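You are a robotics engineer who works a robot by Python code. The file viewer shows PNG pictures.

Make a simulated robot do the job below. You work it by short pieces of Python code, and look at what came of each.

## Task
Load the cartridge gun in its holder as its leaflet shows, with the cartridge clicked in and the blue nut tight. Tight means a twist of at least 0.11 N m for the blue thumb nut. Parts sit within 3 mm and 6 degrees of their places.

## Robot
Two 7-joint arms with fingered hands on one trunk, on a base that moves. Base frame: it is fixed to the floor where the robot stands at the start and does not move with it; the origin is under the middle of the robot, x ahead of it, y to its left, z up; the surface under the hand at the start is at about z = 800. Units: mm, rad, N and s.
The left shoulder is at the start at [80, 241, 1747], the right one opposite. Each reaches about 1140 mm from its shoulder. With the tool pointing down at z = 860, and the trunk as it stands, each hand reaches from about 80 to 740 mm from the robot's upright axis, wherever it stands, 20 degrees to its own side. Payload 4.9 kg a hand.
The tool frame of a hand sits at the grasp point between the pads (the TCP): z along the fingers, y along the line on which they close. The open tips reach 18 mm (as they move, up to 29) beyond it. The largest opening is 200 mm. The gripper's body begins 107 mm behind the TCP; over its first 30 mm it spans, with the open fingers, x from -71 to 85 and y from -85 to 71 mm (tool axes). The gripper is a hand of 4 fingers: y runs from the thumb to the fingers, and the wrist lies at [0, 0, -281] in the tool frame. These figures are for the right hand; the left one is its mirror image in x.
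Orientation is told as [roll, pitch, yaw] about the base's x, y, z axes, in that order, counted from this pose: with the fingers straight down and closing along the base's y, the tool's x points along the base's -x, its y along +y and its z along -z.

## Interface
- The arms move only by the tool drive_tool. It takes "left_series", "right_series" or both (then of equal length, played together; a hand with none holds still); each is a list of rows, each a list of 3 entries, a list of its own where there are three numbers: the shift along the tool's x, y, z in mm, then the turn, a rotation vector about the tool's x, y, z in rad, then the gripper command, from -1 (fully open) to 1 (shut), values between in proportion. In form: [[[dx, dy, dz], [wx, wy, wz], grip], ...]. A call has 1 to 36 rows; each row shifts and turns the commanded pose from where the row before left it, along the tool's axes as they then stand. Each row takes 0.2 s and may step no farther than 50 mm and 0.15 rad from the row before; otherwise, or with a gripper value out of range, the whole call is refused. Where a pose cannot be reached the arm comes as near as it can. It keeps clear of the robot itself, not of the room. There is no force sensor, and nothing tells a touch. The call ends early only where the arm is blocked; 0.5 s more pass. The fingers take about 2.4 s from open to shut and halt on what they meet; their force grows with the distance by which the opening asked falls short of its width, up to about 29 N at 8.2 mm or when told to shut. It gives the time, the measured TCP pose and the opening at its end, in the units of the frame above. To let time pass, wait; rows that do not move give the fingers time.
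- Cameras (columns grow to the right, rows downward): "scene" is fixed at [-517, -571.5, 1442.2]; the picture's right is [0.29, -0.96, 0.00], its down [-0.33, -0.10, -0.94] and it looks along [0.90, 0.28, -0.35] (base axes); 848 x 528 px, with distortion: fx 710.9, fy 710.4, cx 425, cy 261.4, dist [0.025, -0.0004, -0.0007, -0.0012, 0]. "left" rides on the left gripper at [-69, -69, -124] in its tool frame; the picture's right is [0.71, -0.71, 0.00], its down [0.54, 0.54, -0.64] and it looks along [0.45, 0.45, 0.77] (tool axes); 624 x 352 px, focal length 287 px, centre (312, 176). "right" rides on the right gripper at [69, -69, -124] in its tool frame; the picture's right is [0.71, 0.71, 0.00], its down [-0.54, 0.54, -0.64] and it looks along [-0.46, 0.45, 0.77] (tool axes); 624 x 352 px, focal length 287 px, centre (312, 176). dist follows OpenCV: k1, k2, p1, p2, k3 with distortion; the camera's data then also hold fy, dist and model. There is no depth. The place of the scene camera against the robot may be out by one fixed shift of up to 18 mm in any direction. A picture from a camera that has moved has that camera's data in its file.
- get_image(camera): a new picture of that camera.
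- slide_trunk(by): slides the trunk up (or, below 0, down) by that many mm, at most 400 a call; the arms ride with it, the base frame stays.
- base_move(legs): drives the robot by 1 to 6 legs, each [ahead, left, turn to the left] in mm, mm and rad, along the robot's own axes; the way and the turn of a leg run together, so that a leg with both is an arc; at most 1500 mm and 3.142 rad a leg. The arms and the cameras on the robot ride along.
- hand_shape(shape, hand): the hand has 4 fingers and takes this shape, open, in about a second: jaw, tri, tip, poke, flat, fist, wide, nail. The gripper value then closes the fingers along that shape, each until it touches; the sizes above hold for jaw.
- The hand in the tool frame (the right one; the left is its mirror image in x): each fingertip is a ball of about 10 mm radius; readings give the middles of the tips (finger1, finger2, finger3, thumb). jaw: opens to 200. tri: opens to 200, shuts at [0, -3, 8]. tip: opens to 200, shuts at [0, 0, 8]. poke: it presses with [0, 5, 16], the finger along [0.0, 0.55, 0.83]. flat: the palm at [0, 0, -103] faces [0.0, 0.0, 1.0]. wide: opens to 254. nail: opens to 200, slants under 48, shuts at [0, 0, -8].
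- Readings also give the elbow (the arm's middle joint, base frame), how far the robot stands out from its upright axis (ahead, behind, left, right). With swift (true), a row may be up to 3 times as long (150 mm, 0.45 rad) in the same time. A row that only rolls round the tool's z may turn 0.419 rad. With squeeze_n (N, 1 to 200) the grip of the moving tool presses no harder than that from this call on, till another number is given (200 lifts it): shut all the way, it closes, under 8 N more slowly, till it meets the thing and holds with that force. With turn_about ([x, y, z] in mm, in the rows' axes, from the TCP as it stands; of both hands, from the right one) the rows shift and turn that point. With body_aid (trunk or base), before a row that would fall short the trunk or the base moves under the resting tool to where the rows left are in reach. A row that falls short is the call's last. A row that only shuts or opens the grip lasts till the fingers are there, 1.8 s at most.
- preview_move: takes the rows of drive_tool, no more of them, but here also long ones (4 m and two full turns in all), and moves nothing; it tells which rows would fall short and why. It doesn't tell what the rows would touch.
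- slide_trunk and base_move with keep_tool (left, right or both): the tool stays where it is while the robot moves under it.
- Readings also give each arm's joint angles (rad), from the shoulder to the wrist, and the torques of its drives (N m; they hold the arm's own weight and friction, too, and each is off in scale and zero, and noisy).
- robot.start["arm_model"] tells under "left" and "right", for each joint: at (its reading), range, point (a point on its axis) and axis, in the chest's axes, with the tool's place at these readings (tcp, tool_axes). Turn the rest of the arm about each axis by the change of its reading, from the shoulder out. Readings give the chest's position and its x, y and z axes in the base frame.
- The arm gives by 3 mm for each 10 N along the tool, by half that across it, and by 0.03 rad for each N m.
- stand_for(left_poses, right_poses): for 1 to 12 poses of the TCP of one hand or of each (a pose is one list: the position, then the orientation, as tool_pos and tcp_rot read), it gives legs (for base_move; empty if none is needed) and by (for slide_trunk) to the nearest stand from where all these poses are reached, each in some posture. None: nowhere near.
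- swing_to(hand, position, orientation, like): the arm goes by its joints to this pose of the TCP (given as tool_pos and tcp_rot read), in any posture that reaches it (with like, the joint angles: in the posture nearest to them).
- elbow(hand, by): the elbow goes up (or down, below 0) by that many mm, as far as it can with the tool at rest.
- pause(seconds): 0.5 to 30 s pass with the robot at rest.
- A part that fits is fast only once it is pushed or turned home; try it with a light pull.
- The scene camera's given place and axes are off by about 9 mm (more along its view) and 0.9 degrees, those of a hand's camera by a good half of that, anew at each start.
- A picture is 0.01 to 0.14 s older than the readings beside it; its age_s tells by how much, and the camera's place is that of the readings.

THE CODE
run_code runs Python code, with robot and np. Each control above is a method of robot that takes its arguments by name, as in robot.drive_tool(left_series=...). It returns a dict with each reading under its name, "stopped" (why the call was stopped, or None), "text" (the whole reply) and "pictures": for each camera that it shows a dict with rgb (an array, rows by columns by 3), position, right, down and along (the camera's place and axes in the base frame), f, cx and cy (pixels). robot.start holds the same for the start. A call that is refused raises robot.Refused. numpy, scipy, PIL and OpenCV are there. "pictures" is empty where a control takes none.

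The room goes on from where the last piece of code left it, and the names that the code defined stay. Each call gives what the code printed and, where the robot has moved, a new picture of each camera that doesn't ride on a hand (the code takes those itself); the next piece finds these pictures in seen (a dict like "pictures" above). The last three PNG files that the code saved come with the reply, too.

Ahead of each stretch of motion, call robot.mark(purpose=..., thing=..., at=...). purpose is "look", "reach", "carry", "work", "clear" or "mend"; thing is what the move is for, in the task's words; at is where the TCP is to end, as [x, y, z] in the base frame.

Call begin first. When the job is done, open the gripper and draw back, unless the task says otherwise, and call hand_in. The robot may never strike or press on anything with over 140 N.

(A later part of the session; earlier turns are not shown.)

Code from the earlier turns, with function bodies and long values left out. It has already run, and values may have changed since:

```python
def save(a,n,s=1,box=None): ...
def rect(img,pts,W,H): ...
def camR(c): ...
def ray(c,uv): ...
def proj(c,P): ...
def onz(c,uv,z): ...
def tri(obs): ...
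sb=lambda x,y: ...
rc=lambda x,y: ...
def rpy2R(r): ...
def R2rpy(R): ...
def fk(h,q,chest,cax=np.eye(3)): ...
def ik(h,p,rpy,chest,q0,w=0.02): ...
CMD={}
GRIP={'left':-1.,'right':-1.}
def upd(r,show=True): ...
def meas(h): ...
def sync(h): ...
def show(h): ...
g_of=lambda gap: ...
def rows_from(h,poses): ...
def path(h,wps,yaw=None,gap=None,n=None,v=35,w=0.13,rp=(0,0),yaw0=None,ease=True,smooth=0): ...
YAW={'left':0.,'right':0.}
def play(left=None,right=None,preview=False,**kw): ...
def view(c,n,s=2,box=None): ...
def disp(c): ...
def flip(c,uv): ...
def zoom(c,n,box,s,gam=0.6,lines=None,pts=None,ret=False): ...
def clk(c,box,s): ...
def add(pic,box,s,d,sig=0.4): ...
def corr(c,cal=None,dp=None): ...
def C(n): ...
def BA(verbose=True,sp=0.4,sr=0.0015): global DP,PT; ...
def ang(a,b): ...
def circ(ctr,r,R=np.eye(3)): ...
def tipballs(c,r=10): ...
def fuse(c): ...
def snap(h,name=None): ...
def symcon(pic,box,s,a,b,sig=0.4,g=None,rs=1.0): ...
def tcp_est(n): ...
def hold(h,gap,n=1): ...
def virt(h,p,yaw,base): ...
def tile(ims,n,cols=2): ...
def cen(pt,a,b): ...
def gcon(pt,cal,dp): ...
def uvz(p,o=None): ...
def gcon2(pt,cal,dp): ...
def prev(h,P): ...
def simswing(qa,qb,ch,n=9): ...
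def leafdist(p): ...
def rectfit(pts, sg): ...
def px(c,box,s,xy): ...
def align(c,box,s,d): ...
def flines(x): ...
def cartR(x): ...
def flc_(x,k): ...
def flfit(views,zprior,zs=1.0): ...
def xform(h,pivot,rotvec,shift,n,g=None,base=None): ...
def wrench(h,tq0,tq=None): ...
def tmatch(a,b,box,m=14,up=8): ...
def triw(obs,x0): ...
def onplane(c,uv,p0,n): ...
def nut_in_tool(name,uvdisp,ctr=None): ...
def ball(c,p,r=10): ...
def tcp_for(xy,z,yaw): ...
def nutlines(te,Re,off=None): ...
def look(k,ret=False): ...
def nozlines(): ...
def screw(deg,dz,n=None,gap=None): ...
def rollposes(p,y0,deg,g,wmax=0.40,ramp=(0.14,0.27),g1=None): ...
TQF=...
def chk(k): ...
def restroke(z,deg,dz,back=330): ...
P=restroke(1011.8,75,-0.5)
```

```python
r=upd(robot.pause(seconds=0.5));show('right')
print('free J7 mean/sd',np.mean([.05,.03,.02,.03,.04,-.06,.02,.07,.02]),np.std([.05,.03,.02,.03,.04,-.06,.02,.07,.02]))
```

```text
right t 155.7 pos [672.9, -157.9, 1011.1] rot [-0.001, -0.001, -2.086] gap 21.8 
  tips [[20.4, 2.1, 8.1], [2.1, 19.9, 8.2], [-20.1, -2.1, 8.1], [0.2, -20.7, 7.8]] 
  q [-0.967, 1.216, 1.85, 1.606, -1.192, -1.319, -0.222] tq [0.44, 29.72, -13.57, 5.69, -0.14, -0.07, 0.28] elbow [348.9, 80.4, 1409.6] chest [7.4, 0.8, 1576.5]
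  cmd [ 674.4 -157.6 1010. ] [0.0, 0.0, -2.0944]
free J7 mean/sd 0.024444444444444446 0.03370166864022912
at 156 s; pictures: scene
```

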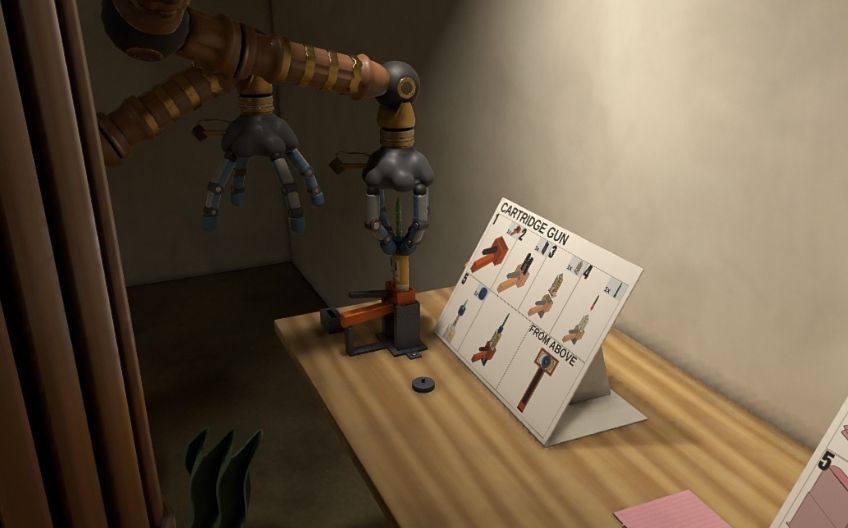

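```python
robot.mark(purpose='clear',thing='blue nut',at=[600,-200,1175])
p,R=CMD['right']
P=[(p,R,g_of(60))]
g0=GRIP['right'];GRIP['right']=g_of(60)
P+=path('right',[(p[0],p[1],1100),(p[0],p[1],1160),(600,-200,1175)],gap=120,smooth=2,v=30)
GRIP['right']=g0
for q in P: print(np.round(q[0]),round(q[2],2))
r=play(right=P,preview=True)
if r['text'].startswith('every row'):
    r=play(right=P)
    c=snap('right','R65');s=snap('scene','S65');l=snap('left','L65')
    zoom(s,'a.png',(310,185,450,365),6,gam=0.7)
    zoom(l,'b.png',(240,0,400,230),5,gam=0.8)
    view(c,'c.png',2)
    chk(65)
```

```text
[ 674. -158. 1010.] 0.4
[ 674. -158. 1023.] 0.37
[ 674. -158. 1042.] 0.31
[ 674. -158. 1067.] 0.25
[ 674. -158. 1094.] 0.18
[ 674. -158. 1123.] 0.1
[ 669. -161. 1151.] 0.02
[ 648. -173. 1164.] -0.05
[ 628. -184. 1169.] -0.11
[ 611. -194. 1173.] -0.17
[ 600. -200. 1175.] -0.2
every row is in reach
right fingertips at the last pose, as now bent (base frame): [[611.0, -184.0, 1167.0], [618.0, -209.0, 1167.0], [588.0, -216.0, 1167.0], [582.0, -189.0, 1167.0]]
right t 159.4 pos [600.5, -200.8, 1175.0] rot [0.0, 0.0, -2.093] gap 118.2 
  tips [[69.7, -0.3, 8.3], [-0.1, 68.9, 9.5], [-69.9, -0.2, 8.2], [0.1, -69.7, 8.3]] 
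  q [-1.049, 1.391, 1.717, 2.018, -1.342, -1.517, -0.466] tq [0.38, 27.39, -14.1, 3.77, -0.04, -0.25, 0.05] elbow [335.1, 116.7, 1489.2] chest [5.9, 0.8, 1574.1]
  cmd [ 600. -200. 1175.] [0.0, 0.0, -2.0944]
left cart (array([-0.38,  0.25]), 0.91) gun (array([ 0.38, -0.38]), 0.5) left gun (array([0.12, 0.62]), 0.86)
at 159 s; pictures: scene, a.png, b.png, c.png
```

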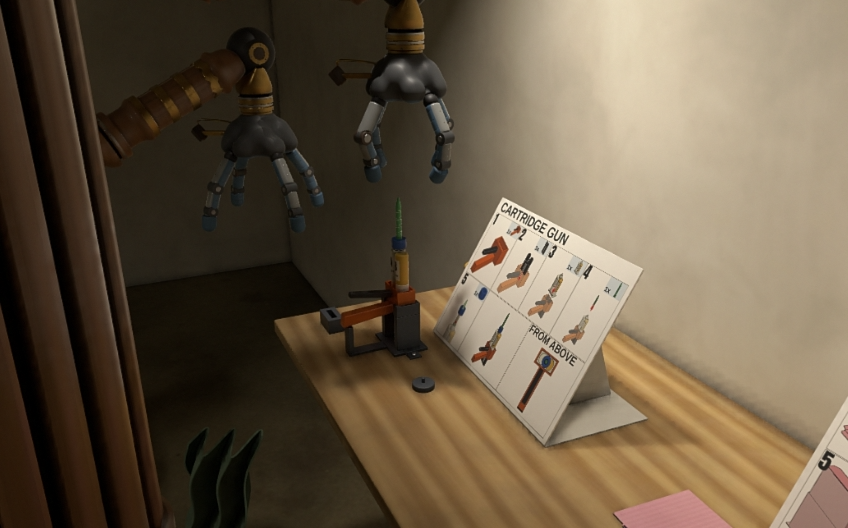

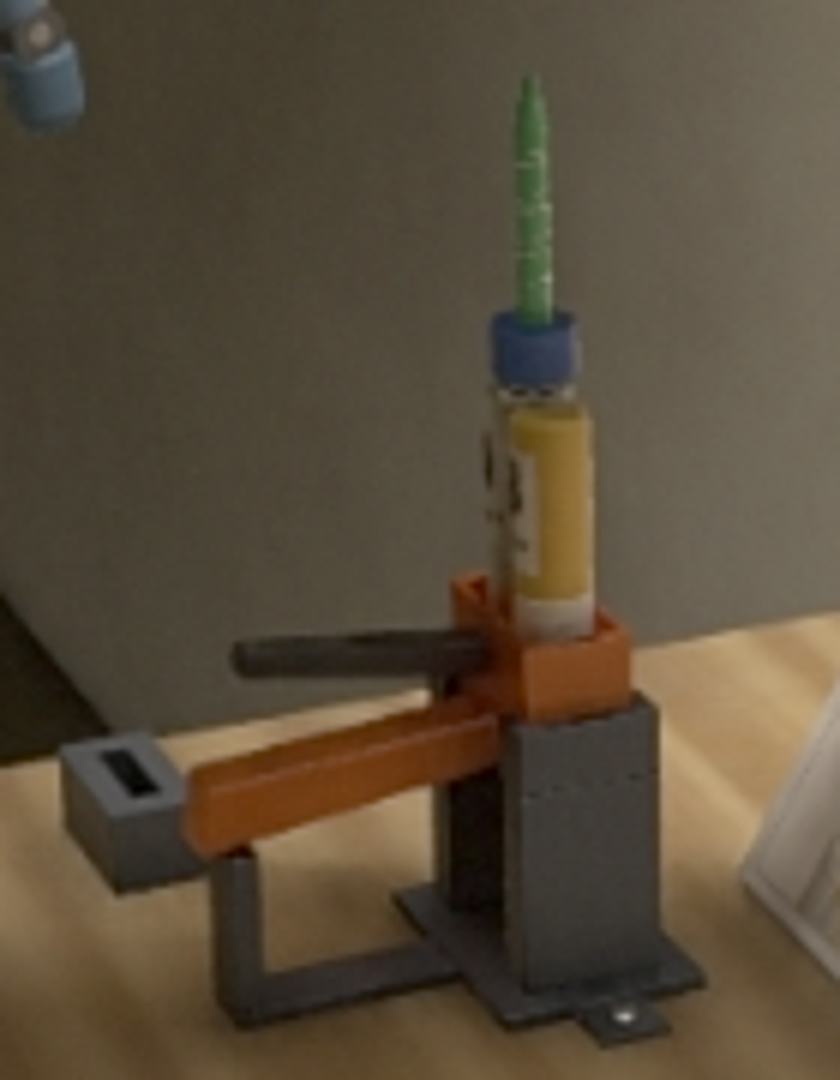

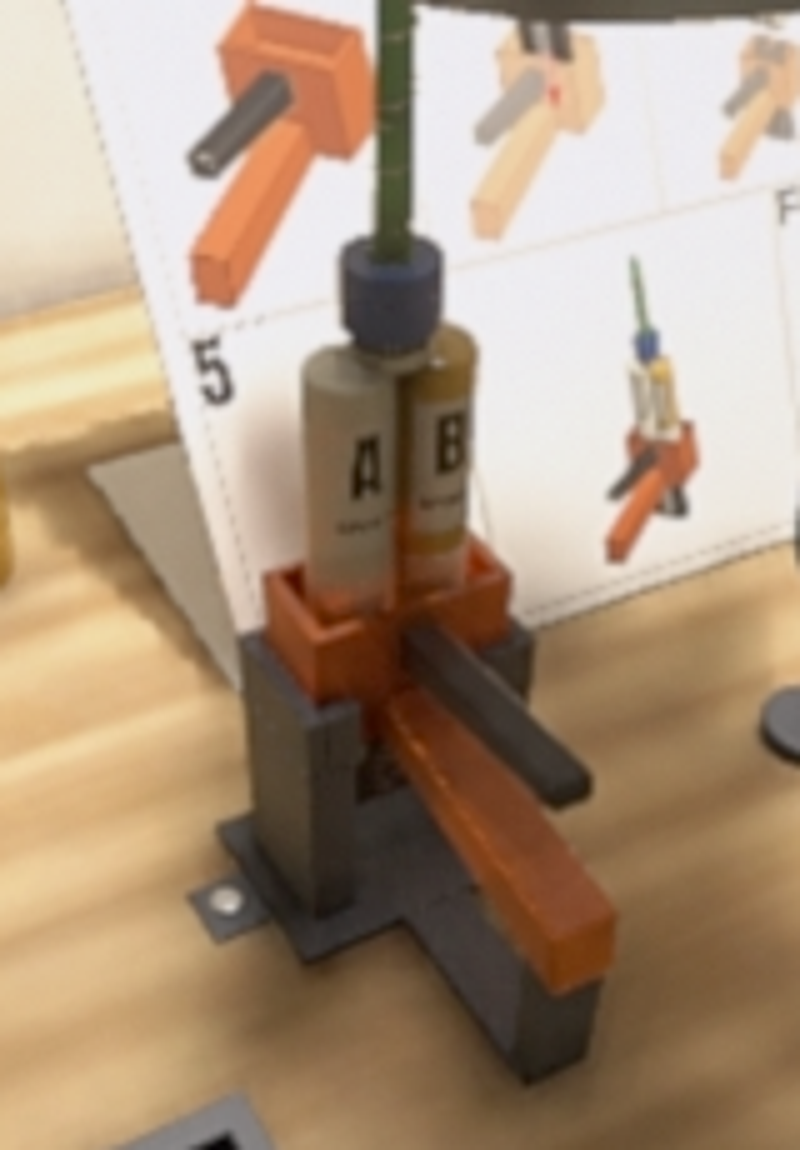

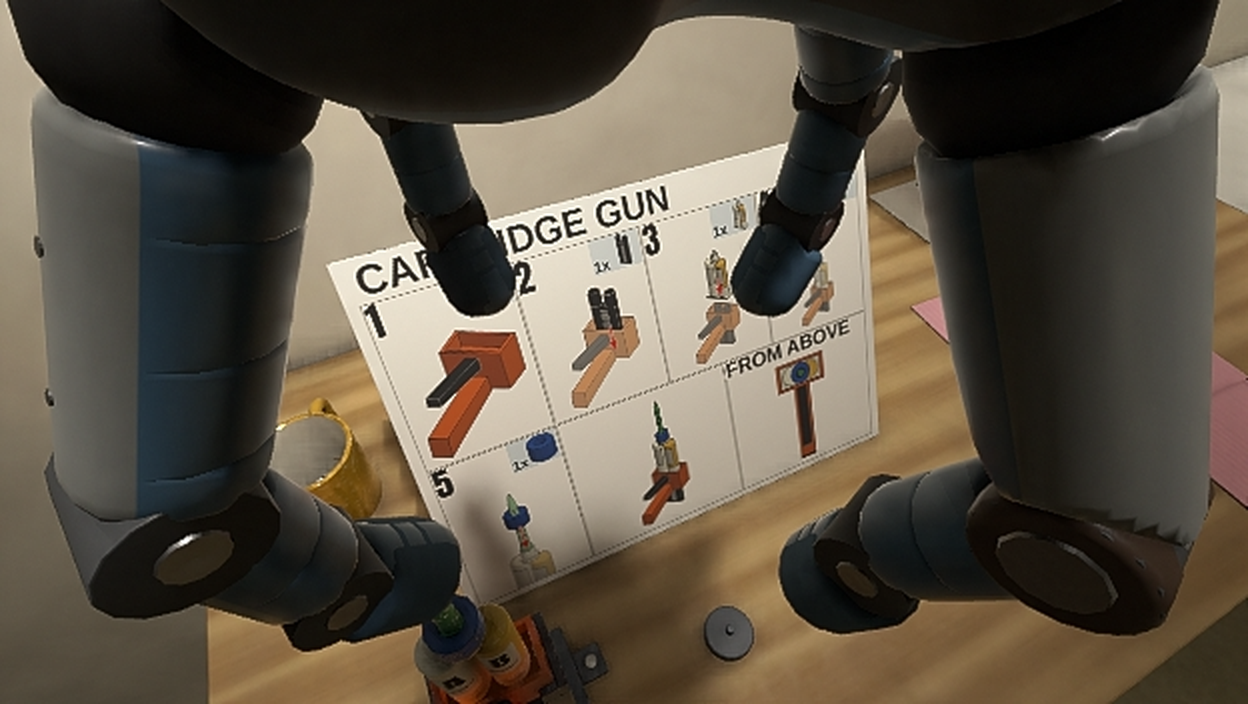

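Request:
hand_in()

```text
Handed in.
```

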